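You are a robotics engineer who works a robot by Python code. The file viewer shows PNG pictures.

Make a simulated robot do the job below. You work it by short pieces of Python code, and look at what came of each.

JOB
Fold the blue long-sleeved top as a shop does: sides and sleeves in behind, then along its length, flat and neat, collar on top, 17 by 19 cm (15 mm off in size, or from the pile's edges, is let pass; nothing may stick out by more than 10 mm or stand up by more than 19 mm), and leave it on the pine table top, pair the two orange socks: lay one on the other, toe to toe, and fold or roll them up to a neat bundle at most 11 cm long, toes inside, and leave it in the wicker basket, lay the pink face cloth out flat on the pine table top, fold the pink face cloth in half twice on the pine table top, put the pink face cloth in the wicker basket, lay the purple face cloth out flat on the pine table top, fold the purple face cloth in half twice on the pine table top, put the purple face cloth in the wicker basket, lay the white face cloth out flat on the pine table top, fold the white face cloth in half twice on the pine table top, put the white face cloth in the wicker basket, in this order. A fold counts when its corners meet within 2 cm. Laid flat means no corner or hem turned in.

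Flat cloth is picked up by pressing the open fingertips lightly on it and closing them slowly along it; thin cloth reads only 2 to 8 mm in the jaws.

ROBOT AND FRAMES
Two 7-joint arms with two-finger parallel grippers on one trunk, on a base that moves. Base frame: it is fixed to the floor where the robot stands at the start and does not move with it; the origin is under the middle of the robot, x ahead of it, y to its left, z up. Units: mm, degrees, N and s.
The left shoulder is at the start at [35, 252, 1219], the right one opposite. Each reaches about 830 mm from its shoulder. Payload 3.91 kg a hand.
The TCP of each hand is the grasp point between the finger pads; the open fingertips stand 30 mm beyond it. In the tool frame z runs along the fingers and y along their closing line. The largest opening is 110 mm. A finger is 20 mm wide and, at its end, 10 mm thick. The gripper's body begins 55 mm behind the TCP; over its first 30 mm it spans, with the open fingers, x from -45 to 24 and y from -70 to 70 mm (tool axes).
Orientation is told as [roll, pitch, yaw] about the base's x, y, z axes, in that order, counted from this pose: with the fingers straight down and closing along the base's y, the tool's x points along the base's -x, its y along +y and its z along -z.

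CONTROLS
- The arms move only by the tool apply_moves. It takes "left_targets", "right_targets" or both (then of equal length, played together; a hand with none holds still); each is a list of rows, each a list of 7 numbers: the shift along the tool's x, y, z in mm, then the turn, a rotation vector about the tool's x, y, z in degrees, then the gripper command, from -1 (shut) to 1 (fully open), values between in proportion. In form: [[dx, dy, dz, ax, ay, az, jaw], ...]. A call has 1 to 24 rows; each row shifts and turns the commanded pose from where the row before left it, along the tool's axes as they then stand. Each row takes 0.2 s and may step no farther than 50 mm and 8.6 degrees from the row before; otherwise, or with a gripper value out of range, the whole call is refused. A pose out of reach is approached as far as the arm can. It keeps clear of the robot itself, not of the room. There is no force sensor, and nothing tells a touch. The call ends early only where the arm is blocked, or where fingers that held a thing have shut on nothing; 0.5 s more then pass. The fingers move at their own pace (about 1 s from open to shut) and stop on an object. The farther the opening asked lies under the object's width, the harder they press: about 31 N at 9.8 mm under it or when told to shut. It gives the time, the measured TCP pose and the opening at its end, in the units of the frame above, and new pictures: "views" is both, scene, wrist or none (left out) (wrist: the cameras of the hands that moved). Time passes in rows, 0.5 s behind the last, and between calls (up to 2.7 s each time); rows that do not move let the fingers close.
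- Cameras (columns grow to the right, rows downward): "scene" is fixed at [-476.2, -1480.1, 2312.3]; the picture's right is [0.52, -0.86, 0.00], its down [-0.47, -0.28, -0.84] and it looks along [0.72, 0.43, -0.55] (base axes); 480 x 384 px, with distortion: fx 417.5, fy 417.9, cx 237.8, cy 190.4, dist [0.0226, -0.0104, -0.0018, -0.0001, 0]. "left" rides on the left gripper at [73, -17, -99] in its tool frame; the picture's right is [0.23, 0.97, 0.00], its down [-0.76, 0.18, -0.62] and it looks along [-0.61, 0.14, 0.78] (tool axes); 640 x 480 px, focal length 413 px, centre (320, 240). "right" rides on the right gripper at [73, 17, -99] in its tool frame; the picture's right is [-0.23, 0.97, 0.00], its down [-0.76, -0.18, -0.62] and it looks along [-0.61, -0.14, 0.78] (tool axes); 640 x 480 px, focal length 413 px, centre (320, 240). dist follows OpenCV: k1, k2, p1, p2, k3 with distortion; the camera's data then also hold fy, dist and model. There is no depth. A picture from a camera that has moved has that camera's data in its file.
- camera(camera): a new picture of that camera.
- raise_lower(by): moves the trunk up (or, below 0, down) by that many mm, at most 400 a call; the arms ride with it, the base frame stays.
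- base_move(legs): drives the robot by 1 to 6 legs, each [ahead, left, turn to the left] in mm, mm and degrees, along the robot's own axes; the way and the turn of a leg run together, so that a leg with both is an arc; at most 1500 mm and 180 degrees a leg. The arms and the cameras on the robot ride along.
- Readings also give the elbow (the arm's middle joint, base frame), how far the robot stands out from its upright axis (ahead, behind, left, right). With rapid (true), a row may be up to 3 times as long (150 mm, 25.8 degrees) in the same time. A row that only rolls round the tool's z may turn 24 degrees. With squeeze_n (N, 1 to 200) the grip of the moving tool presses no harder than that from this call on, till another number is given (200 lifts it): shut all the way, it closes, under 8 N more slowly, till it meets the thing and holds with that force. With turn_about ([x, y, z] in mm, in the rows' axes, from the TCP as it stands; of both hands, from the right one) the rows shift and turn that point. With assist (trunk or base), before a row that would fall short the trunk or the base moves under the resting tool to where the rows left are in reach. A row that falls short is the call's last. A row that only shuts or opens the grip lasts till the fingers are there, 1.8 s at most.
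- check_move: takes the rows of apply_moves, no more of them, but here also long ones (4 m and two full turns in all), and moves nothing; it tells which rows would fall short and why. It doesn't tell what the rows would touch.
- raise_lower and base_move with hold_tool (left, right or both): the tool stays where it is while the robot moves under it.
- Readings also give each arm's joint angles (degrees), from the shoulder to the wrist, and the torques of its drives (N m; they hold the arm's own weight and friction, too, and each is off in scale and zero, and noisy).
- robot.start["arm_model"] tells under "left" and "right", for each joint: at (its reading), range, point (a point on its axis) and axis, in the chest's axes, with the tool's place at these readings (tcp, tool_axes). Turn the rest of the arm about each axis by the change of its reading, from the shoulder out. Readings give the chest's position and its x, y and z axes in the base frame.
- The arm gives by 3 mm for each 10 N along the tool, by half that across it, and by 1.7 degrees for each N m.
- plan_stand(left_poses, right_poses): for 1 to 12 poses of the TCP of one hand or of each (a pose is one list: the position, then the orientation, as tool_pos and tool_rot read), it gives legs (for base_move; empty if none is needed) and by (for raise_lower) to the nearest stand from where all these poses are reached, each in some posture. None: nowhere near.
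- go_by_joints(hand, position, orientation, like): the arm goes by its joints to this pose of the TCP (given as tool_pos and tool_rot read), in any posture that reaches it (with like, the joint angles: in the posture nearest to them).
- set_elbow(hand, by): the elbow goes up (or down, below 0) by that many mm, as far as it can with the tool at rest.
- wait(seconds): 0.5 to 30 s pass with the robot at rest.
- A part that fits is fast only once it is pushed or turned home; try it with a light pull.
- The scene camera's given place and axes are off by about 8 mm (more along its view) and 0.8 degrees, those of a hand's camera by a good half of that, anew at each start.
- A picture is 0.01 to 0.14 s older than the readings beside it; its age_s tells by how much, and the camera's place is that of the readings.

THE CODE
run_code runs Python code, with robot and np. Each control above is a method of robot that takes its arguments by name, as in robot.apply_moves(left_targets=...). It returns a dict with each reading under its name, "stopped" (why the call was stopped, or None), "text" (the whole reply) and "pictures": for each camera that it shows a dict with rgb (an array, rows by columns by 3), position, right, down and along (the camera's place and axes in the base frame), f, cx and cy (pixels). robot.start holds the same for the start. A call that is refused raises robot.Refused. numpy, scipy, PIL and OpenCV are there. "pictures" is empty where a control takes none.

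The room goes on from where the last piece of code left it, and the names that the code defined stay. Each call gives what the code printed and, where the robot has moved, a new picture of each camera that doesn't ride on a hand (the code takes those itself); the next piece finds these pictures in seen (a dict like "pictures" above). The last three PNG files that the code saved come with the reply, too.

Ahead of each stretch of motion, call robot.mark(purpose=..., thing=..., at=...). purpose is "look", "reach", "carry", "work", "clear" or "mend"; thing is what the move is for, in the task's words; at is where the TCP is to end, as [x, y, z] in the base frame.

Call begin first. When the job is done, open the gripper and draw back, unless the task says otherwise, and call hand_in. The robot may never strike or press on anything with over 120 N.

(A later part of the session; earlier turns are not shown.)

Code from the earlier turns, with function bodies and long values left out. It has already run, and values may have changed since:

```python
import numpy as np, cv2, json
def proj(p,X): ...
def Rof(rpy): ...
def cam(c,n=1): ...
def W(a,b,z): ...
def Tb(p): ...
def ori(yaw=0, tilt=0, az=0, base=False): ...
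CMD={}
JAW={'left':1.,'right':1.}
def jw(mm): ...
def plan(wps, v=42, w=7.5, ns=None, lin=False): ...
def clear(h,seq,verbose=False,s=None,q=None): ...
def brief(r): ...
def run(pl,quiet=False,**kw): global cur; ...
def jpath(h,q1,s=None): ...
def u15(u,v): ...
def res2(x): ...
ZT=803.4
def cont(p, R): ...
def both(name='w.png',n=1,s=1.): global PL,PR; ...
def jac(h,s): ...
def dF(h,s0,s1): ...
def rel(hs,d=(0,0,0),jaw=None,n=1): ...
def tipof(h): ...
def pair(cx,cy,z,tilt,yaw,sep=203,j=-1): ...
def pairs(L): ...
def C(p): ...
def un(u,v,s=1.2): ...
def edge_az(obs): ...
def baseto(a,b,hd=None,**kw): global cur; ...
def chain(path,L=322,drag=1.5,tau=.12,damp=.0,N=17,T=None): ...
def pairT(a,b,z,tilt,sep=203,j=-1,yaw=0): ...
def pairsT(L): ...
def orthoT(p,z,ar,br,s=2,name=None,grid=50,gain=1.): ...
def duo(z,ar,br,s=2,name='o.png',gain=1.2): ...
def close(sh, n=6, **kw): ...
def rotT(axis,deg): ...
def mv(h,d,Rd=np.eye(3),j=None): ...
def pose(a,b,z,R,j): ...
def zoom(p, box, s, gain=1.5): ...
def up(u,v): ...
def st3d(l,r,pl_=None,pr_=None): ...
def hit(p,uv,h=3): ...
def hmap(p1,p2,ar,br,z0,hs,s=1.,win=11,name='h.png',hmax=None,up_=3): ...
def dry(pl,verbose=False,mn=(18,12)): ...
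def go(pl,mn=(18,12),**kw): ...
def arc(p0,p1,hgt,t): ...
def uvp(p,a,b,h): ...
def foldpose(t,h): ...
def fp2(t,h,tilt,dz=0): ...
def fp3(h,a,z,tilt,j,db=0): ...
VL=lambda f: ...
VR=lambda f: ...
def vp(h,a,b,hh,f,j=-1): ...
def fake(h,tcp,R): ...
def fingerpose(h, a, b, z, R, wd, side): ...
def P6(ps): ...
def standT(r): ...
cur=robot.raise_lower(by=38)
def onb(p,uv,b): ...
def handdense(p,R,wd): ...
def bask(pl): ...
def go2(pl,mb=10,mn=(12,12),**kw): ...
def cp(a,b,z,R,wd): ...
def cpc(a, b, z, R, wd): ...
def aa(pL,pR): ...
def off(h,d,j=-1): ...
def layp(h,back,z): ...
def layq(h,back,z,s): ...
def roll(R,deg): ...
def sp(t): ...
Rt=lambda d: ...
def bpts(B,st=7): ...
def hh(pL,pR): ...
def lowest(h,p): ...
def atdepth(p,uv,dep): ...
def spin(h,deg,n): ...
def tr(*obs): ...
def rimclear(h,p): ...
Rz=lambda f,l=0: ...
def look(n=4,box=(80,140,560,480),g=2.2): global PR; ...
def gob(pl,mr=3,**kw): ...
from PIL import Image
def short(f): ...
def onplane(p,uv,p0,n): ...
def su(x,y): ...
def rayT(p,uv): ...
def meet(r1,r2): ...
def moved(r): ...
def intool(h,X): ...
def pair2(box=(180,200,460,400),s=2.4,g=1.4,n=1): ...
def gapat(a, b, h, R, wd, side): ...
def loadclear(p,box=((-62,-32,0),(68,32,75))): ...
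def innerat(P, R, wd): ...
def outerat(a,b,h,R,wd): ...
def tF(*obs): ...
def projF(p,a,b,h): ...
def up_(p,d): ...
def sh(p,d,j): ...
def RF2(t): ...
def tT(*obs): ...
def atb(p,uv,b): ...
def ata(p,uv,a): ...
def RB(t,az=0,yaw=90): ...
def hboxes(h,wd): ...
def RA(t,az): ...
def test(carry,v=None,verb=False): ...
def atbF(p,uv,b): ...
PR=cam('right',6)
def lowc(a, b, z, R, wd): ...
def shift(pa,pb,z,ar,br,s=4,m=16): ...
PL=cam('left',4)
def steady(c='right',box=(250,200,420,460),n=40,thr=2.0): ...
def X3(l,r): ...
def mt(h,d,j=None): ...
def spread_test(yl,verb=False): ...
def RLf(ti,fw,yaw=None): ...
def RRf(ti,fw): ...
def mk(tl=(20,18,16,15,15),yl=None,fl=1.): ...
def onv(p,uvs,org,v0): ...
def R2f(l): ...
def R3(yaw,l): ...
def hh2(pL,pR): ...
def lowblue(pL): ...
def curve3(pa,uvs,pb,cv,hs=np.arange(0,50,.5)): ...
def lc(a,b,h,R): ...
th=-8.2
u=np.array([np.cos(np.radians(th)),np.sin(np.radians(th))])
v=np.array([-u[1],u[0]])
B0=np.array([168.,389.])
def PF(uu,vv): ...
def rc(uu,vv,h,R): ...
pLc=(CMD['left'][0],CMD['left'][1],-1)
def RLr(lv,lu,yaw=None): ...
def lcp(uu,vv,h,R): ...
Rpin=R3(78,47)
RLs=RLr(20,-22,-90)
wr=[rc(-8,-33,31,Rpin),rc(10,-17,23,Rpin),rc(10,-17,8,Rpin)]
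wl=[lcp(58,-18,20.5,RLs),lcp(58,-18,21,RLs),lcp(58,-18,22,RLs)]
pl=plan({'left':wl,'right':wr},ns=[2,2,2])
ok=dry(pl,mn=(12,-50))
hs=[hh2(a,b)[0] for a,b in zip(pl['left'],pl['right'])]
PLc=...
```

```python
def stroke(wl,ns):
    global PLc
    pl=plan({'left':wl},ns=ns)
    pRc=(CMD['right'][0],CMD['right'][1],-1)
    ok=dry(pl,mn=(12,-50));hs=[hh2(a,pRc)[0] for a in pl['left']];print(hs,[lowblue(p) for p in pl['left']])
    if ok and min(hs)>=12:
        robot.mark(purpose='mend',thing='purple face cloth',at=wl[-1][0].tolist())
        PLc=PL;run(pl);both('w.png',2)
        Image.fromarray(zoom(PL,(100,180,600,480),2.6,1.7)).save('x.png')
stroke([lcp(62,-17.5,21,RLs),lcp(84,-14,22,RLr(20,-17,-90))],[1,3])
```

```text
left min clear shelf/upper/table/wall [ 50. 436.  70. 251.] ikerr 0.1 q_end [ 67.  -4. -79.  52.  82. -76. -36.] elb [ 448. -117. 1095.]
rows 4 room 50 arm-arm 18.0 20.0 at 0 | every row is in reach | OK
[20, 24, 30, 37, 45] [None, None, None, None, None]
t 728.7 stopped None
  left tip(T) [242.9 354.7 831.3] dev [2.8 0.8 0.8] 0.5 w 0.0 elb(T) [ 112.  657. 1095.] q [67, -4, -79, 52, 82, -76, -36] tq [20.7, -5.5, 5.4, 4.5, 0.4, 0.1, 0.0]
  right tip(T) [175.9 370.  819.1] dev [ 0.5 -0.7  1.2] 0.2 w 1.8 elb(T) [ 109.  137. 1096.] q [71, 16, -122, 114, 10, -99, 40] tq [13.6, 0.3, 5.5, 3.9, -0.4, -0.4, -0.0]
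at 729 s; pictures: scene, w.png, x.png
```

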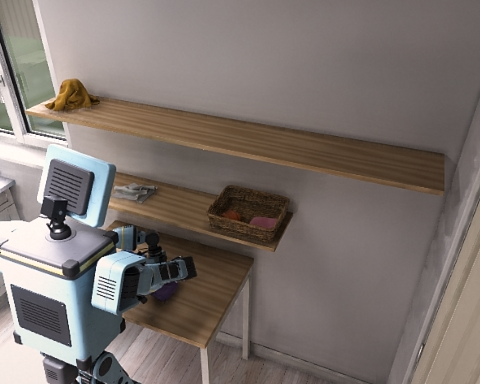

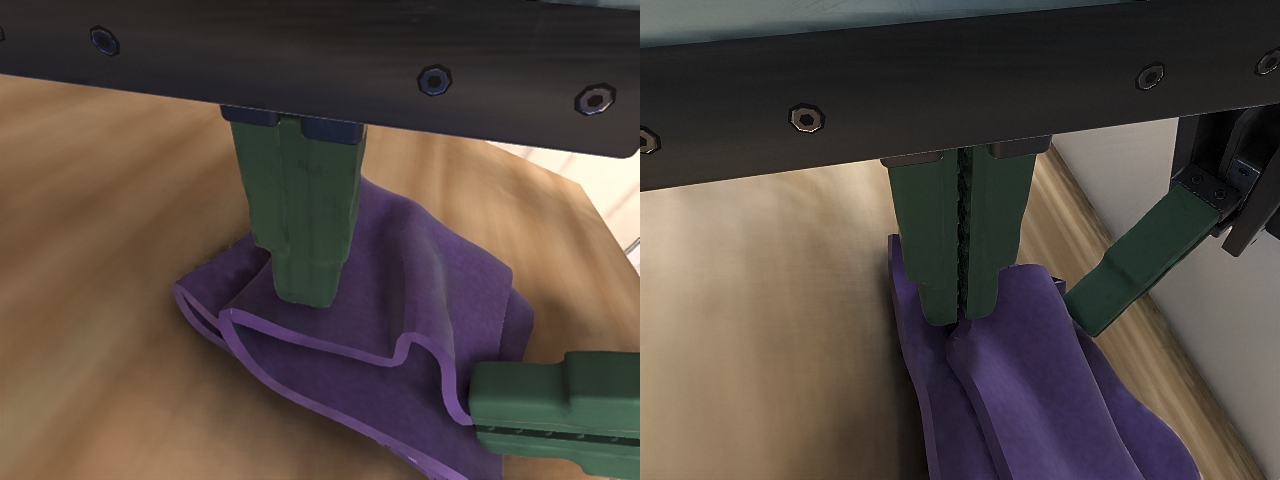

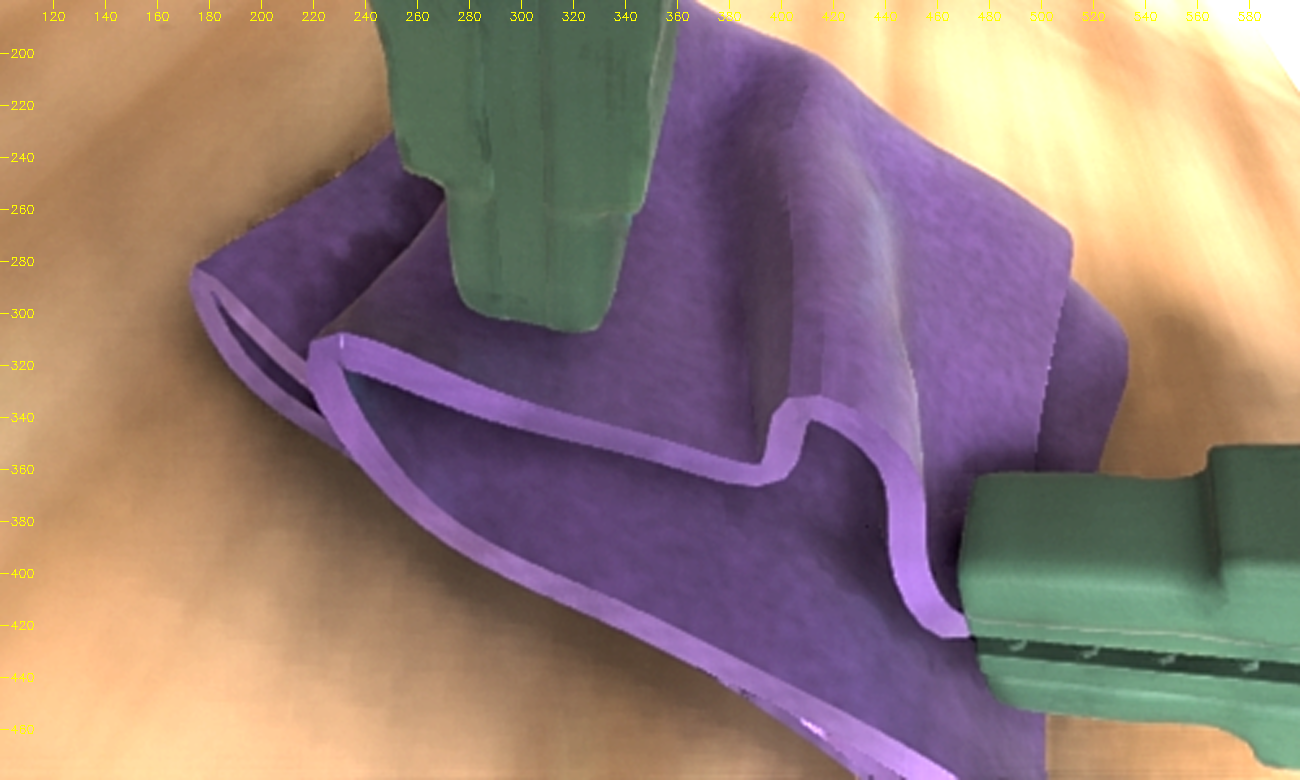

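```python
def uvp(X): return np.round((np.array(X)[...,:2]-B0)@np.c_[u,v],1)
print('apex',[uvp(hit(PL,[(218,318)],h)).tolist() for h in (18,24,30)],'fixed',uvp(hit(PL,[(173,288)],10)),'arch foot',uvp(hit(PL,[(392,360)],20)))
Ra=RLr(20,-18,-90);Rb=RLr(20,-13,-90)
wl=[lcp(84,-16,35,Ra),lcp(68,-21,33,Ra),lcp(67,-21,20.5,Ra),lcp(84,-18,21,Ra),lcp(100,-14,23,Rb)]
stroke(wl,[1,2,2,2,2])
```

```text
apex [[[97.9, 3.1]], [[96.3, 7.8]], [[94.6, 12.6]]] fixed [[119.9  -4.5]] arch foot [[ 40.  -17.7]]
left min clear shelf/upper/table/wall [ 37. 431.  75. 245.] ikerr 0.3 q_end [ 67.  -4. -79.  52.  80. -74. -36.] elb [ 449. -116. 1097.]
rows 9 room 37 arm-arm 29.0 22.0 at 4 | every row is in reach | OK
[45, 48, 41, 33, 30, 28, 35, 45, 53, 57] [None, None, None, None, None, None, None, None, None, None]
t 730.9 stopped None
  left tip(T) [257.9 352.5 831.5] dev [2.5 0.9 0.4] 0.3 w 0.0 elb(T) [ 114.  657. 1100.] q [68, -4, -80, 52, 81, -73, -36] tq [21.1, -4.4, 5.6, 4.6, 0.2, 0.0, 0.1]
  right tip(T) [175.8 370.  818.7] dev [ 0.4 -0.6  0.8] 0.3 w 1.8 elb(T) [ 109.  137. 1096.] q [70, 16, -122, 114, 10, -99, 40] tq [14.4, -0.3, 5.6, 4.1, -0.4, -0.4, -0.0]
at 731 s; pictures: scene, w.png, x.png
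```

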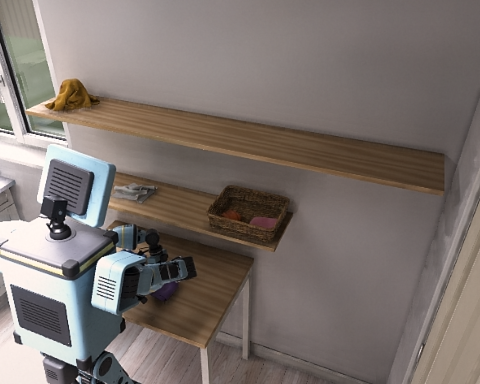

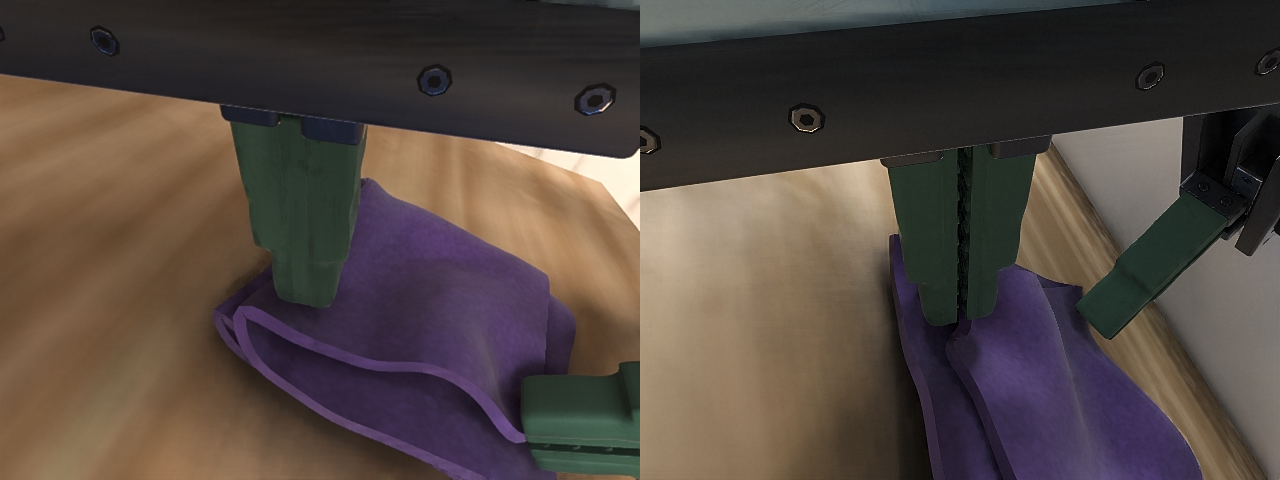

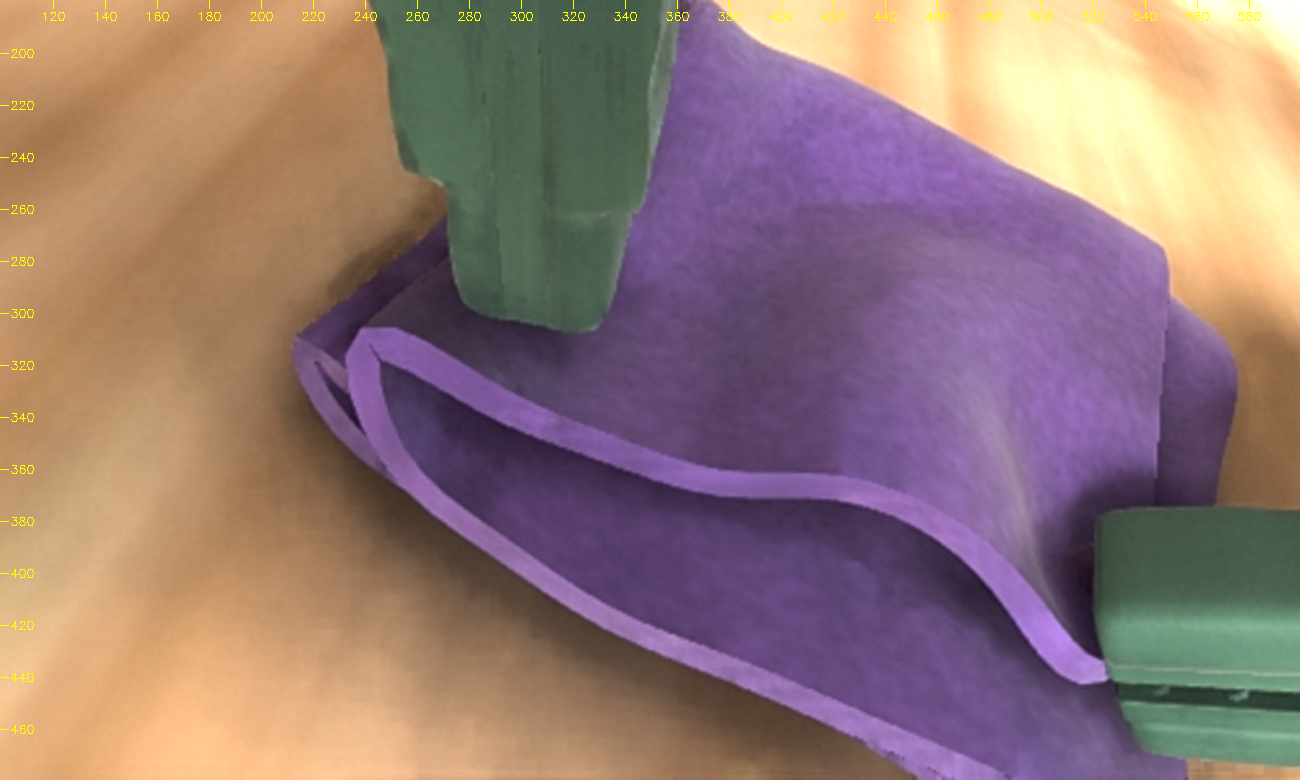

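```python
print('apex',[uvp(hit(PL,[(233,320)],h)).tolist() for h in (18,24,30)],'fixed',uvp(hit(PL,[(212,314)],10)))
Rf=R3(62,40)
wr=[rc(8,-15,17,R3(73,45)),rc(0,-8,16,Rf)]
pl=plan({'right':wr},ns=[1,2]);pLc=(CMD['left'][0],CMD['left'][1],-1)
ok=dry(pl,mn=(12,-50));hs=[hh2(pLc,a)[0] for a in pl['right']];print(hs)
if ok and min(hs)>=15:
    robot.mark(purpose='mend',thing='purple face cloth',at=wr[-1][0].tolist())
    run(pl);both('w.png',2)
    Image.fromarray(zoom(PR,(200,200,560,480),3,1.7)).save('x.png')
```

```text
apex [[[109.9, -0.3]], [[108.0, 4.7]], [[106.2, 9.7]]] fixed [[119.8  -5. ]]
right min clear shelf/upper/table/wall [147. 437.  21. 416.] ikerr 0.0 q_end [  67.   13. -111.  110.   23. -106.   44.] elb [ 513. -611. 1081.]
rows 3 room 34 arm-arm 38.0 30.0 at 3 | every row is in reach | OK
[57, 50, 45, 41]
t 732.1 stopped None
  left tip(T) [258.5 352.9 832. ] dev [3.  1.3 0.9] 0.3 w 0.0 elb(T) [ 115.  657. 1100.] q [68, -4, -80, 52, 81, -73, -36] tq [19.9, -5.4, 5.5, 4.4, 0.3, 0.1, 0.1]
  right tip(T) [166.7 380.9 825.5] dev [-0.1 -0.1  0.3] 0.2 w 1.8 elb(T) [ 104.  158. 1081.] q [67, 13, -111, 110, 23, -106, 44] tq [14.8, -1.2, 6.8, 4.1, -0.4, -0.6, 0.0]
at 732 s; pictures: scene, w.png, x.png
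```

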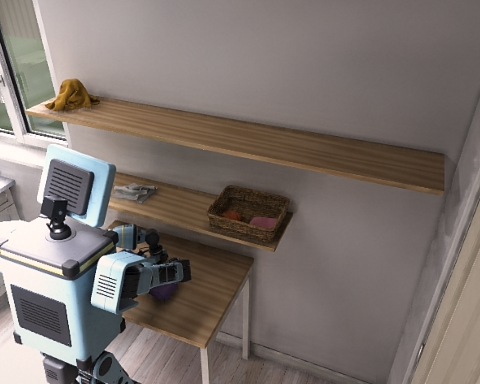

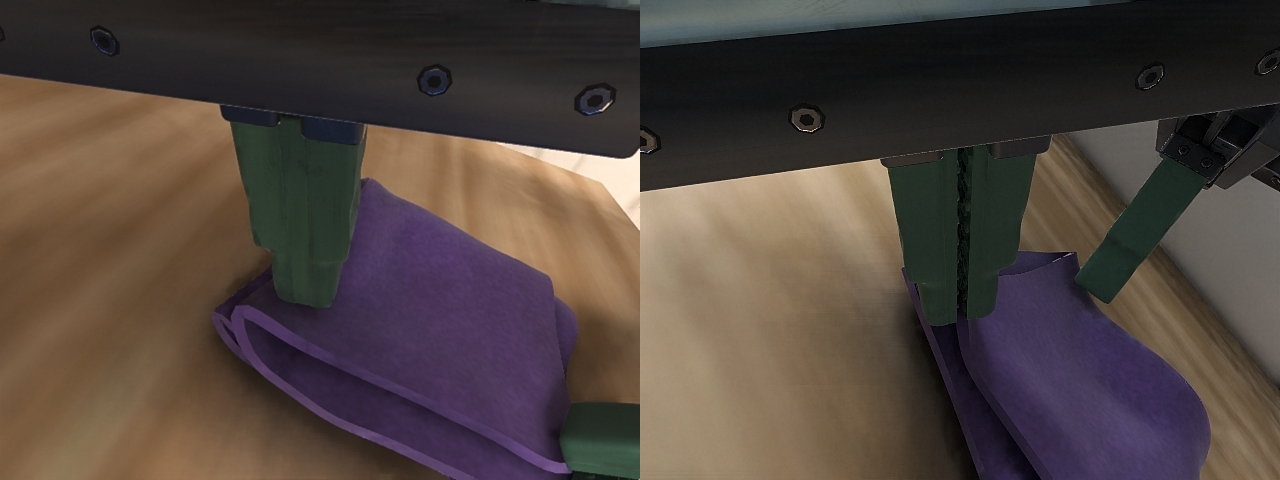

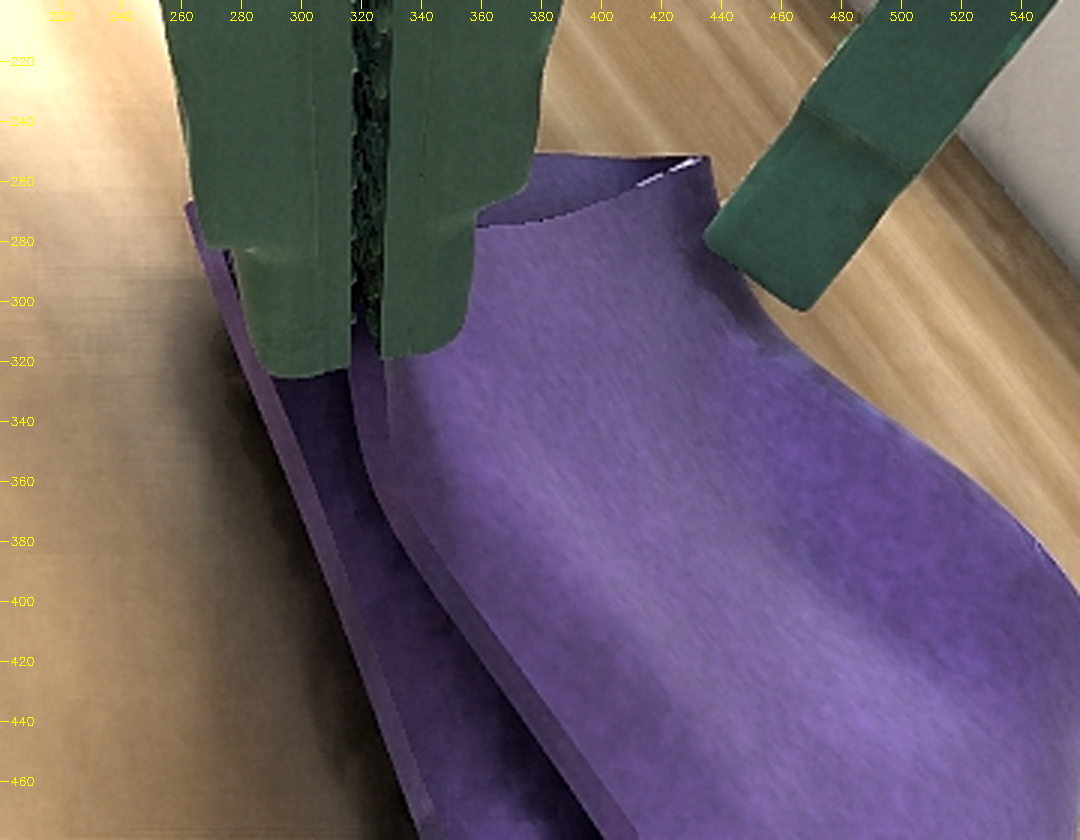

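```python
tR=Tb(tipof('right'));cd=np.array([np.cos(np.radians(-28)),np.sin(np.radians(-28)),0])
wr=[pose(*(tR-11*cd+[0,0,0]),Rf,jw(22)),pose(*(tR-16*cd+[0,0,6]),Rf,jw(24)),pose(150,345,ZT+70,ori(80,36,-8),jw(36))]
RLo=RLr(22,-6,-90)
wl=[lcp(100,-14,23,Rb),lcp(98,-10,40,Rb),pose(200,440,ZT+62,RLo,-1)]
pl=plan({'left':wl,'right':wr},ns=[4,2,3])
ok=dry(pl,mn=(12,-50));hs=[hh2(a,b)[0] for a,b in zip(pl['left'],pl['right'])];print(hs,[lowblue(p) for p in pl['left']])
if ok and min(hs)>=15:
    robot.mark(purpose='clear',thing='purple face cloth',at=wr[-1][0].tolist())
    run(pl);both('w.png',2);duo(ZT+12,(110,330),(220,440),3,gain=1.6)
```

```text
left min clear shelf/upper/table/wall [ 27. 425.  84. 245.] ikerr 0.2 q_end [ 66.  21. -82.  94.  73. -70. -19.] elb [ 416.   26. 1092.]
right min clear shelf/upper/table/wall [145. 406.  42. 416.] ikerr 0.0 q_end [  75.   28. -114.  130.   21.  -97.   32.] elb [ 526. -692. 1131.]
rows 9 room 27 arm-arm 30.0 23.0 at 8 | every row is in reach | OK
[41, 44, 46, 49, 51, 55, 57, 44, 26, 40] [None, None, None, None, None, None, 162, 127, 131, 132]
t 734.5 stopped None
  left tip(T) [201.8 440.7 865.5] dev [1.6 0.8 0.1] 0.7 w 0.0 elb(T) [  98.  803. 1089.] q [65, 21, -81, 95, 72, -71, -19] tq [18.6, -1.8, 7.4, 4.4, 0.3, 0.2, 0.1]
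  right tip(T) [150.8 344.5 874.5] dev [ 0.7 -0.6  1. ] 0.2 w 36.0 elb(T) [ 108.   78. 1137.] q [77, 28, -116, 130, 21, -96, 33] tq [14.7, 0.8, 5.3, 4.0, -0.4, -0.2, -0.0]
at 734 s; pictures: scene, w.png, o.png
```

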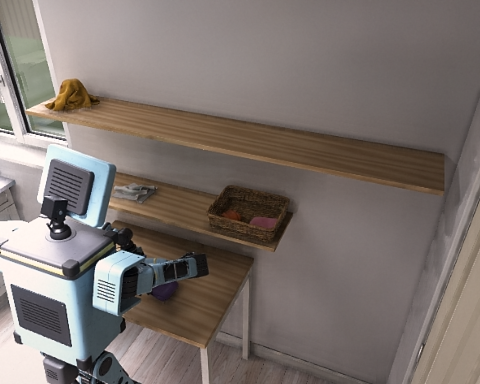

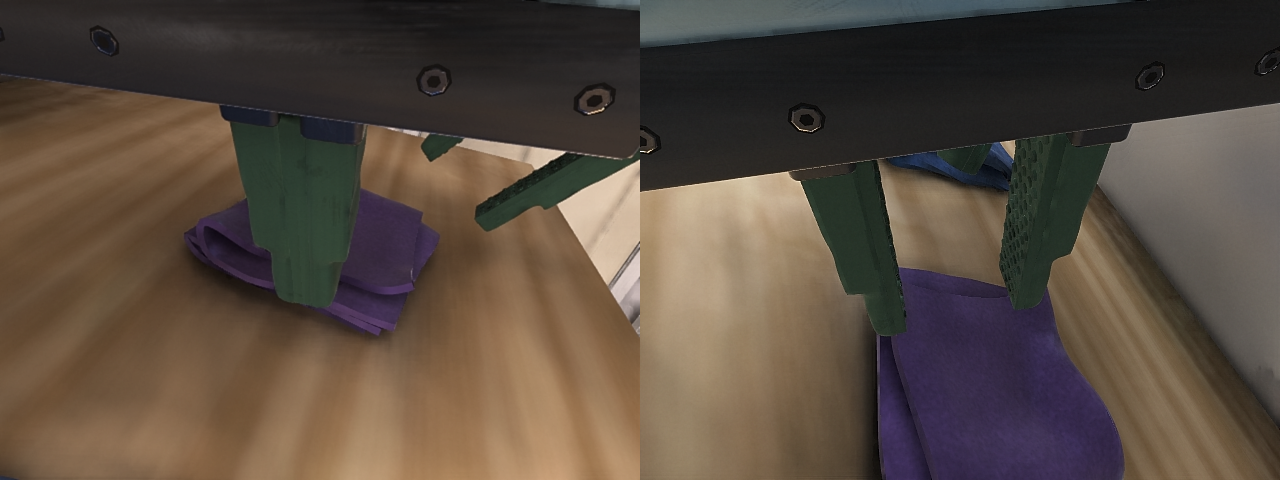

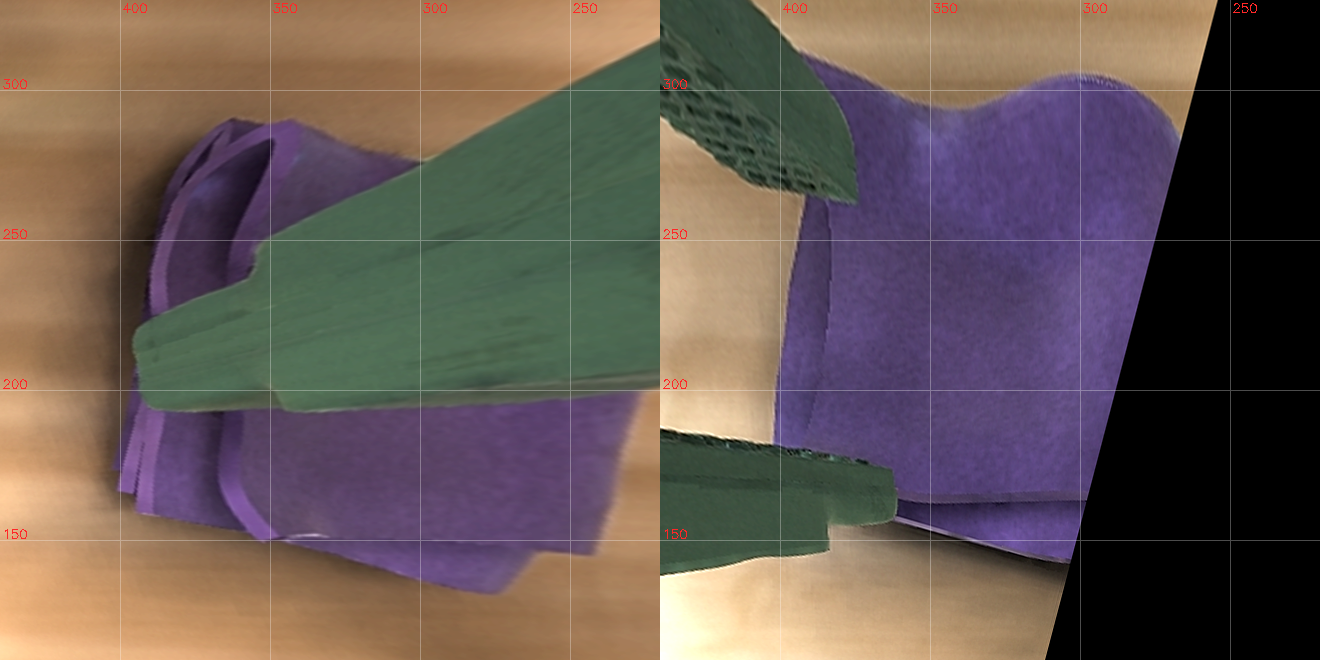

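```python
both('w.png',6);PS=cam('scene',6)
Image.fromarray(zoom(PL,(160,170,480,360),4.2,2.0)).save('x.png')
Image.fromarray(np.hstack([zoom(PR,(200,240,520,480),2.6,2.0),cv2.resize(orthoT(PS,ZT+12,(110,330),(220,440),3,gain=2.2),(624,624))])).save('y.png')
```

```text
at 734 s; pictures: w.png, x.png, y.png
```

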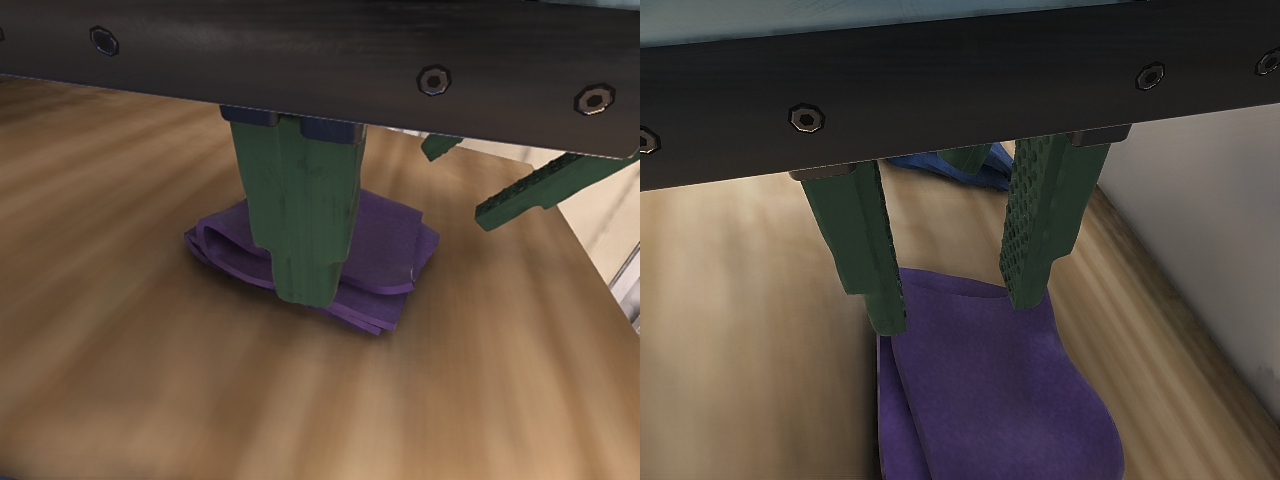

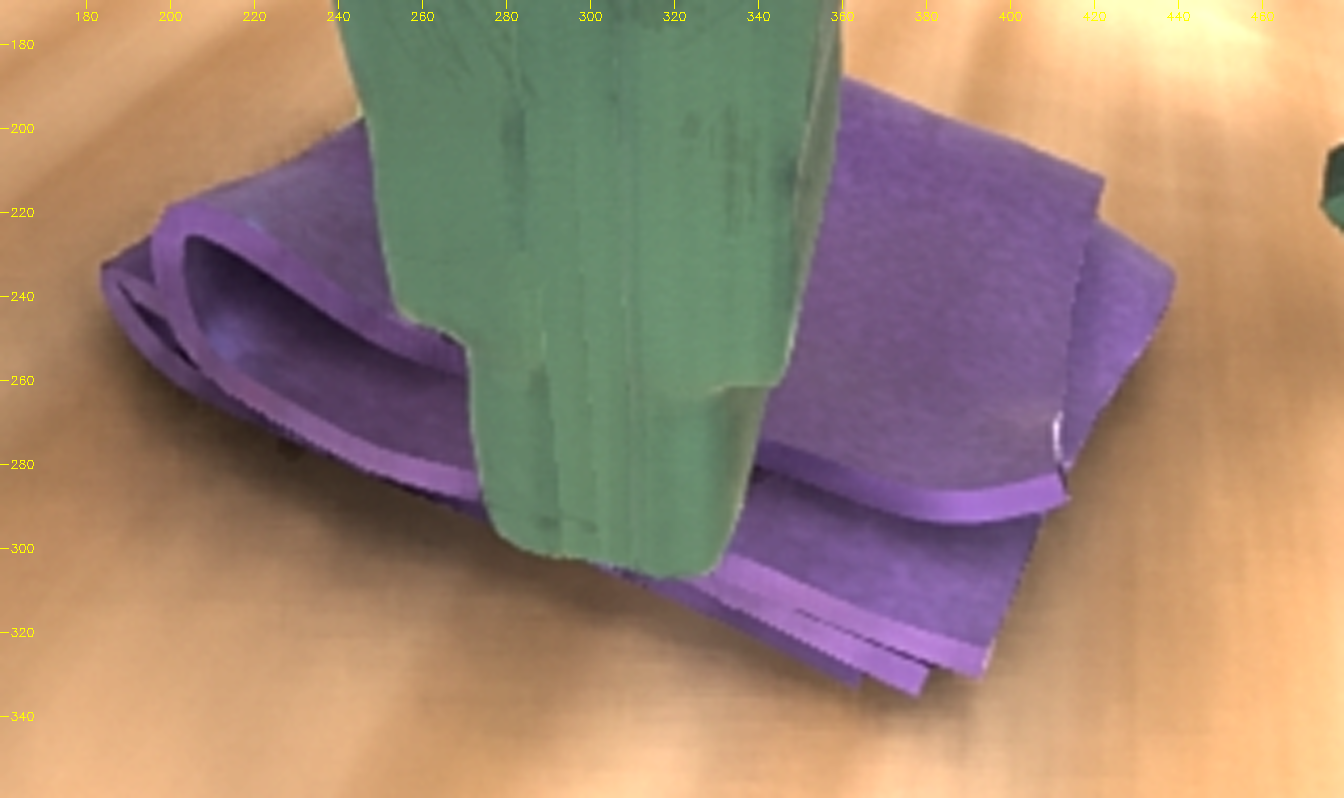

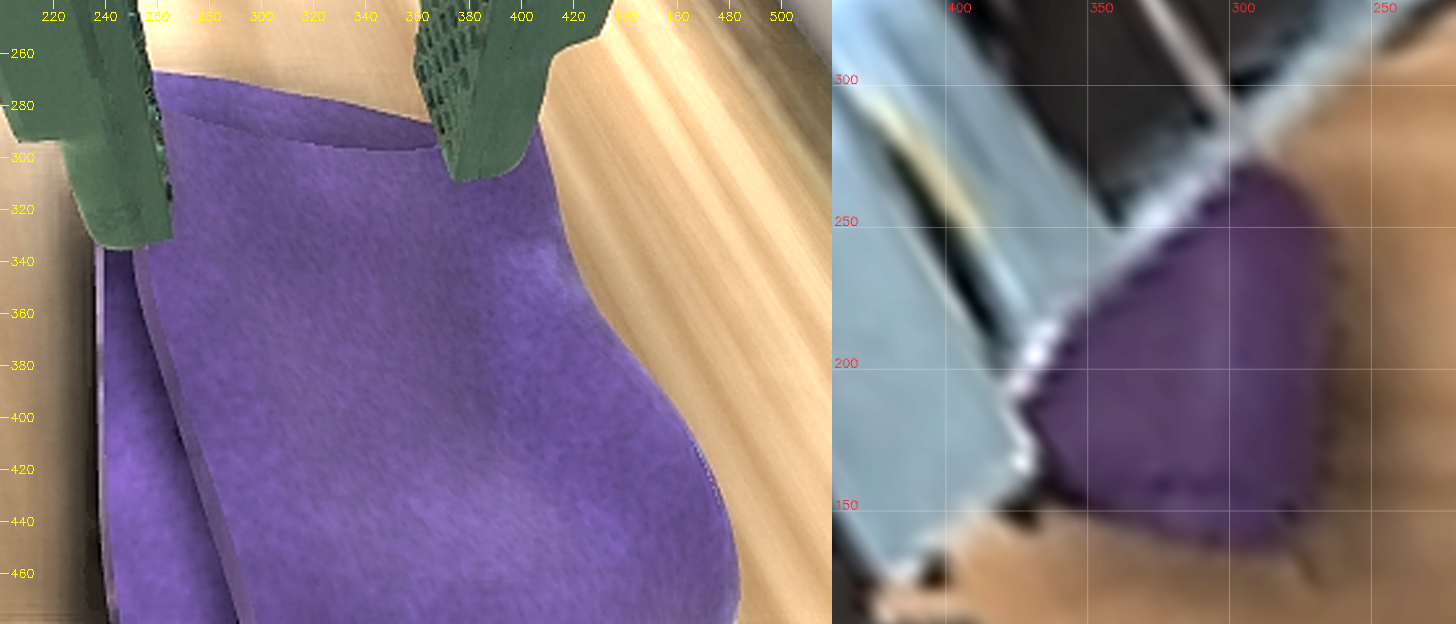

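```python
r_=curve3(PL,[(343,274),(360,279),(380,285),(395,286),(405,284),(411,282)],PR,[(235,272),(262,281),(290,290),(320,295),(345,297),(375,297)],np.arange(8,45,.25))
for r in r_: print(uvp(r[:2]),r[2:])
r_=curve3(PL,[(411,282),(411,270),(414,250),(417,230)],PR,[(252,280),(255,310),(257,335),(262,360),(275,405),(297,478),(310,520)],np.arange(8,45,.25))
for r in r_: print('near hem',uvp(r[:2]),r[2:])
print('bottom',uvp(hit(PL,[(364,332)],0)),'top1',uvp(hit(PL,[(378,335)],4)),uvp(hit(PL,[(378,335)],6)),'inner',[uvp(hit(PL,[(393,330)],h)).tolist() for h in (8,10,13)])
print('outer corner',[uvp(hit(PL,[(413,286)],h)).tolist() for h in (16,20,24,28)])
print('inner near hem',uvp(hit(PR,[(238,340),(239,420),(243,478)],13)),'spines',uvp(hit(PL,[(438,236)],12)),uvp(hit(PL,[(421,212)],18)))
```

```text
[24.9 -8. ] (np.float64(25.25), np.float64(0.5))
[15.5 -8.2] (np.float64(26.0), np.float64(0.5))
[ 4.6 -7.3] (np.float64(27.5), np.float64(0.5))
[-2.7 -8.4] (np.float64(29.5), np.float64(0.5))
[-7.1 -9.9] (np.float64(31.75), np.float64(0.5))
[ -9.5 -11. ] (np.float64(33.5), np.float64(0.2))
near hem [ -9.6 -12.1] (np.float64(32.75), np.float64(3.4))
near hem [ -7.7 -26. ] (np.float64(31.0), np.float64(0.4))
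near hem [ -5.6 -54.3] (np.float64(27.75), np.float64(0.3))
near hem [ -3.1 -79.4] (np.float64(28.75), np.float64(0.6))
bottom [[ 4.5 -0.2]] top1 [[-3.1  2.4]] [[-3.1  4.7]] inner [[[-9.3, -1.0]], [[-9.3, 1.3]], [[-9.2, 4.9]]]
outer corner [[[-12.0, -34.6]], [[-11.8, -28.5]], [[-11.6, -22.5]], [[-11.4, -16.4]]]
inner near hem [[ -7.5 -31.8]
 [-12.  -67.4]
 [-13.4 -88.2]] spines [[ -18.7 -115.1]] [[  -1.  -133.4]]
at 734 s; pictures: none, as the robot has not moved
```

```python
Rn=R3(82,47);JR=JAW['right']
def rpin(uu,vv,h,R=Rn,wd=36):
    l=np.radians(47);k=wd/2+8
    return pose(*PF(uu+k*np.cos(l),vv),ZT+h+k*np.sin(l),R,JR)
RLi=RLr(18,0,th-90)
def lsm(uu,vv,h): # lowest (left) edge of the shut tips at vv, centred on uu
    q=PF(uu,vv-9.6*np.cos(np.radians(18)))-[2.2,.7];return pose(*q,ZT+h+9.6*np.sin(np.radians(18)),RLi,-1)
wr=[rpin(-16,-78,28),rpin(-10,-82,14),rpin(-9,-82,5.5)]
wl=[lsm(15,10,52),lsm(4,-16,42),lsm(3,-19,36)]
pl=plan({'left':wl,'right':wr},ns=[2,2,2])
ok=dry(pl,mn=(12,-50));hs=[hh2(a,b)[0] for a,b in zip(pl['left'],pl['right'])];print(hs,hh2(lsm(3,-19,20),wr[-1]))
```

```text
left min clear shelf/upper/table/wall [ 61. 435. 112. 317.] ikerr 0.2 q_end [ 64.   8. -87.  90.  62. -71. -17.] elb [ 432.  -48. 1078.]
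right min clear shelf/upper/table/wall [144. 401.  31. 418.] ikerr 0.2 q_end [  73.   29. -127.  124.    2.  -95.   37.] elb [ 516. -703. 1115.]
rows 6 room 31 arm-arm 51.0 11.0 at 4 | every row is in reach | OK
[40, 28, 16, 2, 0, 0, 0] (0, 0, [106.0, 352.0, 118.0], [-45.0, -57.0, -55.0])
at 734 s; pictures: scene
```

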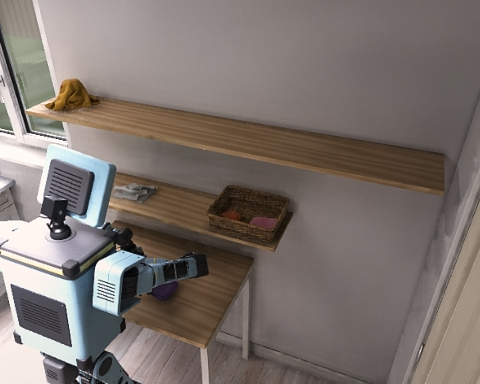

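```python
def rpin(uu,vv,h,yaw=82,l=47,wd=36):
    k=wd/2+8;q=PF(uu,vv)+k*np.cos(np.radians(l))*np.array([np.cos(np.radians(yaw-90)),np.sin(np.radians(yaw-90))])
    return pose(*q,ZT+h+k*np.sin(np.radians(l)),R3(yaw,l),JR)
def lsm(uu,vv,h,lv=18,lu=0):
    R=RLr(lv,lu,th-90);q=PF(uu,vv-9.6*np.cos(np.radians(lv)))-[2.2,.7];p=cpc(*q,ZT+h,R,0);return (p[0],p[1],-1)
for yr in (82,92):
  for lv,lu in((18,-10),(25,-10),(30,-8),(30,0),(25,-15)):
    print(yr,lv,lu,[hh2(lsm(3,-19,h,lv,lu),rpin(-9,-82,hr,yr))[0] for h,hr in((42,14),(36,5.5),(14,5.5))])
```

```text
82 18 -10 [0, 0, 0]
82 25 -10 [1, 1, 3]
82 30 -8 [9, 9, 12]
82 30 0 [9, 9, 11]
82 25 -15 [4, 4, 3]
92 18 -10 [1, 2, 0]
92 25 -10 [8, 7, 6]
92 30 -8 [15, 15, 15]
92 30 0 [16, 16, 15]
92 25 -15 [13, 13, 5]
at 734 s; pictures: none, as the robot has not moved
```

```python
LV=35;YR=94
wr=[rpin(-18,-80,28,YR-4),rpin(-10,-84,14,YR),rpin(-9,-84,5.5,YR)]
wl=[lsm(15,15,54,28,-4),lsm(4,-14,42,LV,-4),lsm(2,-19,35,LV,-4)]
pl=plan({'left':wl,'right':wr},ns=[2,2,2])
ok=dry(pl,mn=(12,-50));hs=[hh2(a,b)[0] for a,b in zip(pl['left'],pl['right'])];print(hs,hh2(lsm(2,-19,20,LV,-4),wr[-1]),[lowblue(p) for p in pl['left']],lowblue(lsm(9,-8,12,LV,-4)))
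if ok and min(hs)>=15:
    robot.mark(purpose='mend',thing='purple face cloth',at=wl[-1][0].tolist())
    PLd=PL;PRd=PR;run(pl);pair2((160,200,520,440),1.9,1.8,2)
```

```text
left min clear shelf/upper/table/wall [ 61. 435.  80. 317.] ikerr 0.1 q_end [ 58.  15. -80.  91.  72. -59. -30.] elb [ 401.   -9. 1051.]
right min clear shelf/upper/table/wall [144. 401.  31. 418.] ikerr 0.3 q_end [  76.   33. -131.  126.   -5.  -85.   31.] elb [ 514. -727. 1133.]
rows 6 room 31 arm-arm 51.0 32.0 at 6 | every row is in reach | OK
[40, 43, 43, 36, 32, 29, 27] (25, 0, [144.0, 376.0, 123.0], [-45.0, -29.0, -55.0]) [132, 126, 116, 102, 87, 83, 80] 57
t 736.0 stopped None
  left tip(T) [166.7 361.6 844.4] dev [2.5 0.2 0. ] 0.6 w 0.0 elb(T) [  85.  771. 1055.] q [59, 15, -81, 91, 72, -58, -29] tq [17.3, -2.8, 6.8, 5.7, 0.3, 0.4, 0.1]
  right tip(T) [165.3 308.  828.6] dev [ 0.5 -0.4  0.6] 0.3 w 35.7 elb(T) [  70.   28. 1116.] q [71, 37, -125, 126, -7, -84, 25] tq [12.2, 1.9, 5.0, 5.0, -0.7, -0.2, 0.0]
at 736 s; pictures: scene, x.png
```

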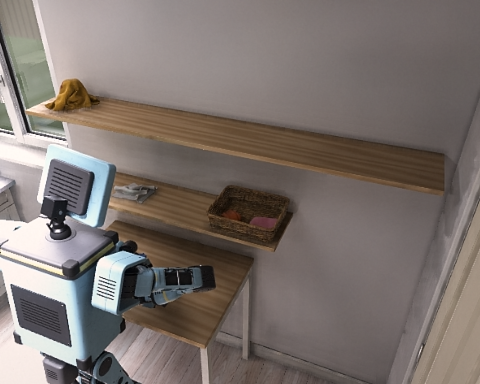

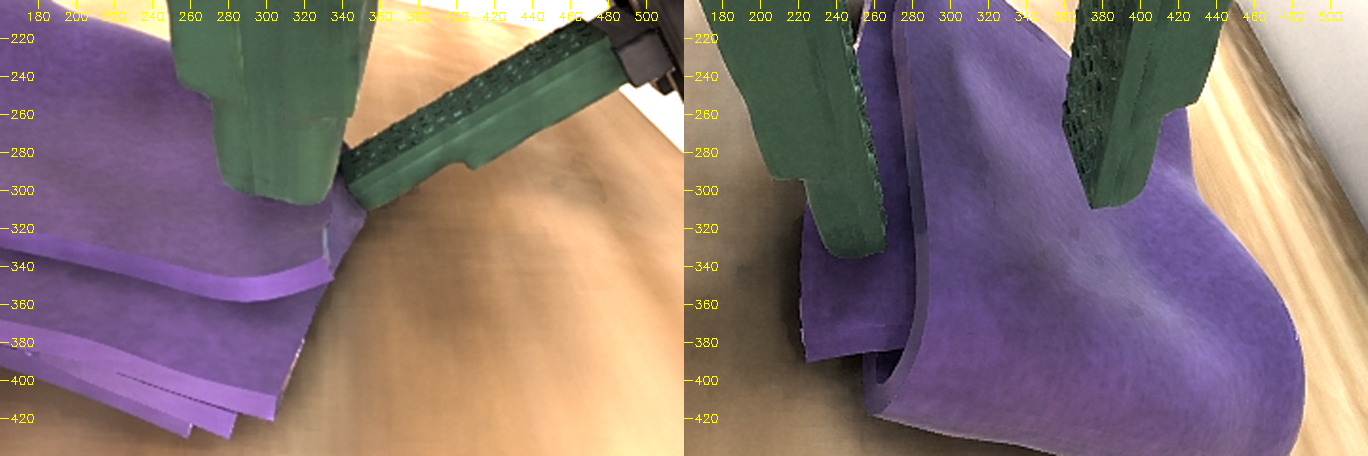

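```python
for nm,a_,b_ in (('bottom',(364,332.5),(259,430)),('top1',(378,335),(281,431)),('inner',(393,330.5),(304,421)),('outer lo',(414,288),(335,347)),('outer hi',(411,282),(332,336))):
    X,e=tT((PLd,a_),(PL,b_));print(nm,uvp(X),X[2],e)
print('outer spine',uvp(hit(PR,[(262,419)],8)),'inner spine',uvp(hit(PR,[(224,390)],6)))
```

```text
bottom [3.8 5.6] 3.9 [0.7, 0.7]
top1 [-3.3  8.2] 8.4 [0.6, 0.6]
inner [-9.5  8.9] 15.1 [0.8, 0.8]
outer lo [-12.5 -30.5] 17.1 [0.5, 0.5]
outer hi [-10.1 -30.2] 21.0 [0.0, 0.0]
outer spine [[   2.9 -119.6]] inner spine [[ -10.1 -113.8]]
at 736 s; pictures: none, as the robot has not moved
```

```python
both('w.png',5)
Image.fromarray(np.hstack([zoom(PR,(200,130,380,340),3.4,2.0),zoom(PL,(200,250,380,460),3.4,1.7)])).save('x.png')
def pj(p,uu,vv,h):
    w=proj(C(p),W(*PF(uu,vv),ZT+h)[None]);return np.round([639-w[0,0],479-w[0,1]])
for q in ((-10,-11,33),(-10,-30,21),(-9,4,16)): print(q,pj(PR,*q),pj(PL,*q),pj(PRd,*q),pj(PLd,*q))
```

```text
(-10, -11, 33) [284. 149.] [330. 333.] [248. 277.] [412. 283.]
(-10, -30, 21) [265. 190.] [332. 336.] [241. 327.] [411. 282.]
(-9, 4, 16) [261. 157.] [307. 404.] [229. 273.] [395. 324.]
at 736 s; pictures: w.png, x.png
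```

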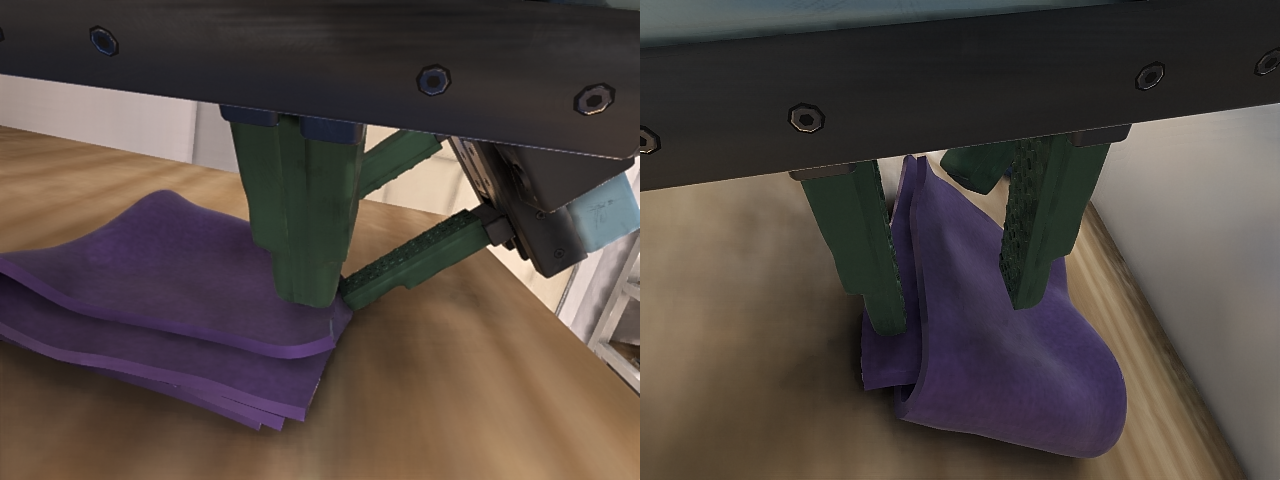

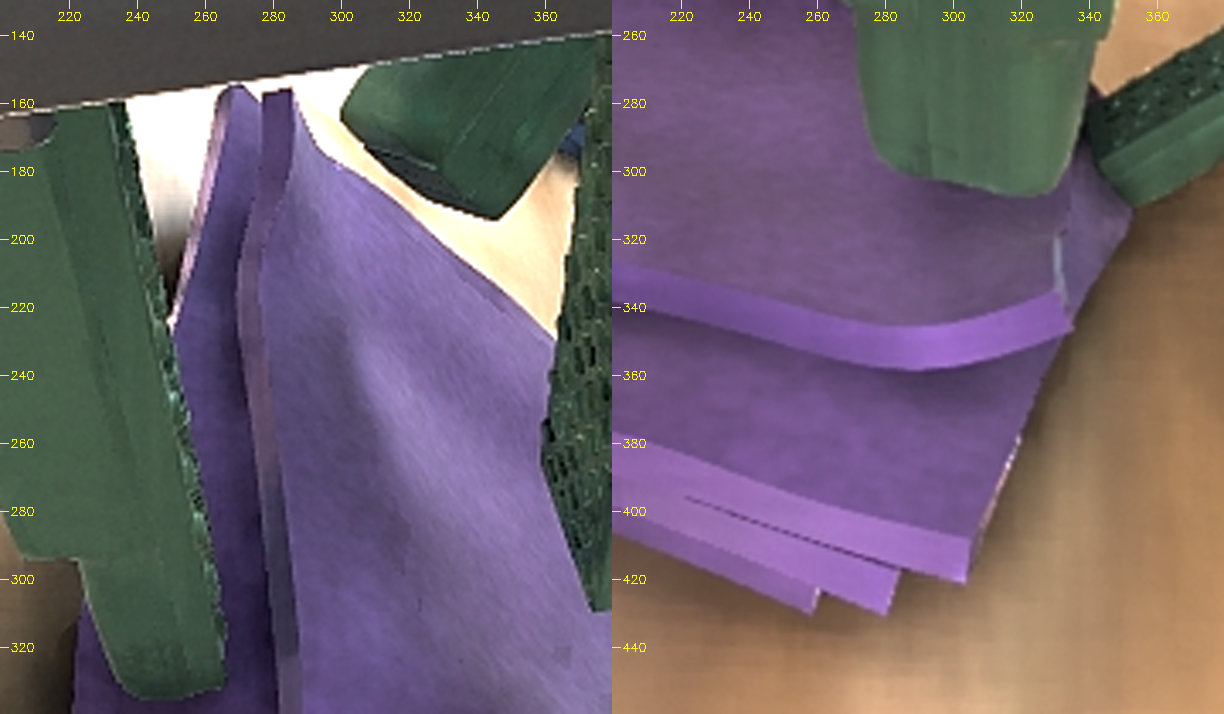

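```python
for nm,a_,b_ in (('inner top',(305,409),(268,155)),('inner lo',(304,421),(264,157)),('outer hi',(331,335),(285,156)),('outer lo',(335,346),(277,157))):
    X,e=tT((PL,a_),(PR,b_));print(nm,uvp(X),X[2],e)
print('bottom',uvp(hit(PL,[(259,430)],0)),uvp(hit(PL,[(259,430)],1.5)),'top1',uvp(hit(PL,[(281,431)],5)))
tl=Tb(np.array(cur['left_tool_pos'])+30*Rof(cur['left_tool_rot'])[:,2]);print(uvp(tl),tl[2]-ZT,pj(PR,*uvp(tl),tl[2]-ZT))
```

```text
inner top [-7.7  6.9] 17.2 [1.5, 1.5]
inner lo [-8.   8.2] 14.3 [1.7, 1.7]
outer hi [ -9.4 -13.6] 31.5 [1.2, 1.2]
outer lo [-11.4 -12.9] 28.3 [1.3, 1.3]
bottom [[4.3 2.5]] [[4.  4.1]] top1 [[-3.1  5.5]]
[  2.6 -27.3] 41.044874368234446 [319. 175.]
at 736 s; pictures: none, as the robot has not moved
```

```python
wl=[lsm(4,-31,31,LV,-4),lsm(5,-32,19.5,LV,-4),lsm(11,-16,19,LV,-4)]
wr=[rpin(-9,-84,4.5,YR)]*3
pl=plan({'left':wl,'right':wr},ns=[1,2,4])
ok=dry(pl,mn=(12,-50));hs=[hh2(a,b)[0] for a,b in zip(pl['left'],pl['right'])];print(hs)
if ok and min(hs)>=12:
    robot.mark(purpose='mend',thing='purple face cloth',at=wl[-1][0].tolist())
    PLe=PL;PRe=PR;run(pl);both('w.png',4)
    Image.fromarray(np.hstack([zoom(PR,(200,130,400,340),3.2,2.0),zoom(PL,(190,220,400,430),3.2,1.7)])).save('x.png')
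```

```text
left min clear shelf/upper/table/wall [110. 478.  64. 338.] ikerr 0.3 q_end [ 58.  15. -81.  87.  74. -57. -33.] elb [ 402.  -12. 1051.]
right min clear shelf/upper/table/wall [184. 436.  30. 418.] ikerr 0.0 q_end [  71.   37. -125.  126.   -7.  -84.   25.] elb [ 497. -744. 1116.]
rows 7 room 30 arm-arm 32.0 20.0 at 2 | every row is in reach | OK
[27, 16, 13, 12, 14, 17, 22, 28]
t 737.7 stopped None
  left tip(T) [176.3 363.4 829.2] dev [2.7 0.3 0.7] 0.6 w 0.0 elb(T) [  82.  766. 1050.] q [58, 14, -81, 87, 73, -57, -33] tq [16.7, -2.4, 6.6, 5.7, 0.2, 0.3, 0.1]
  right tip(T) [165.1 308.1 827.8] dev [ 0.3 -0.3  0.8] 0.2 w 35.7 elb(T) [  69.   28. 1116.] q [71, 37, -125, 126, -7, -84, 25] tq [12.8, 2.7, 4.9, 4.9, -0.5, -0.2, 0.0]
at 738 s; pictures: scene, w.png, x.png
```

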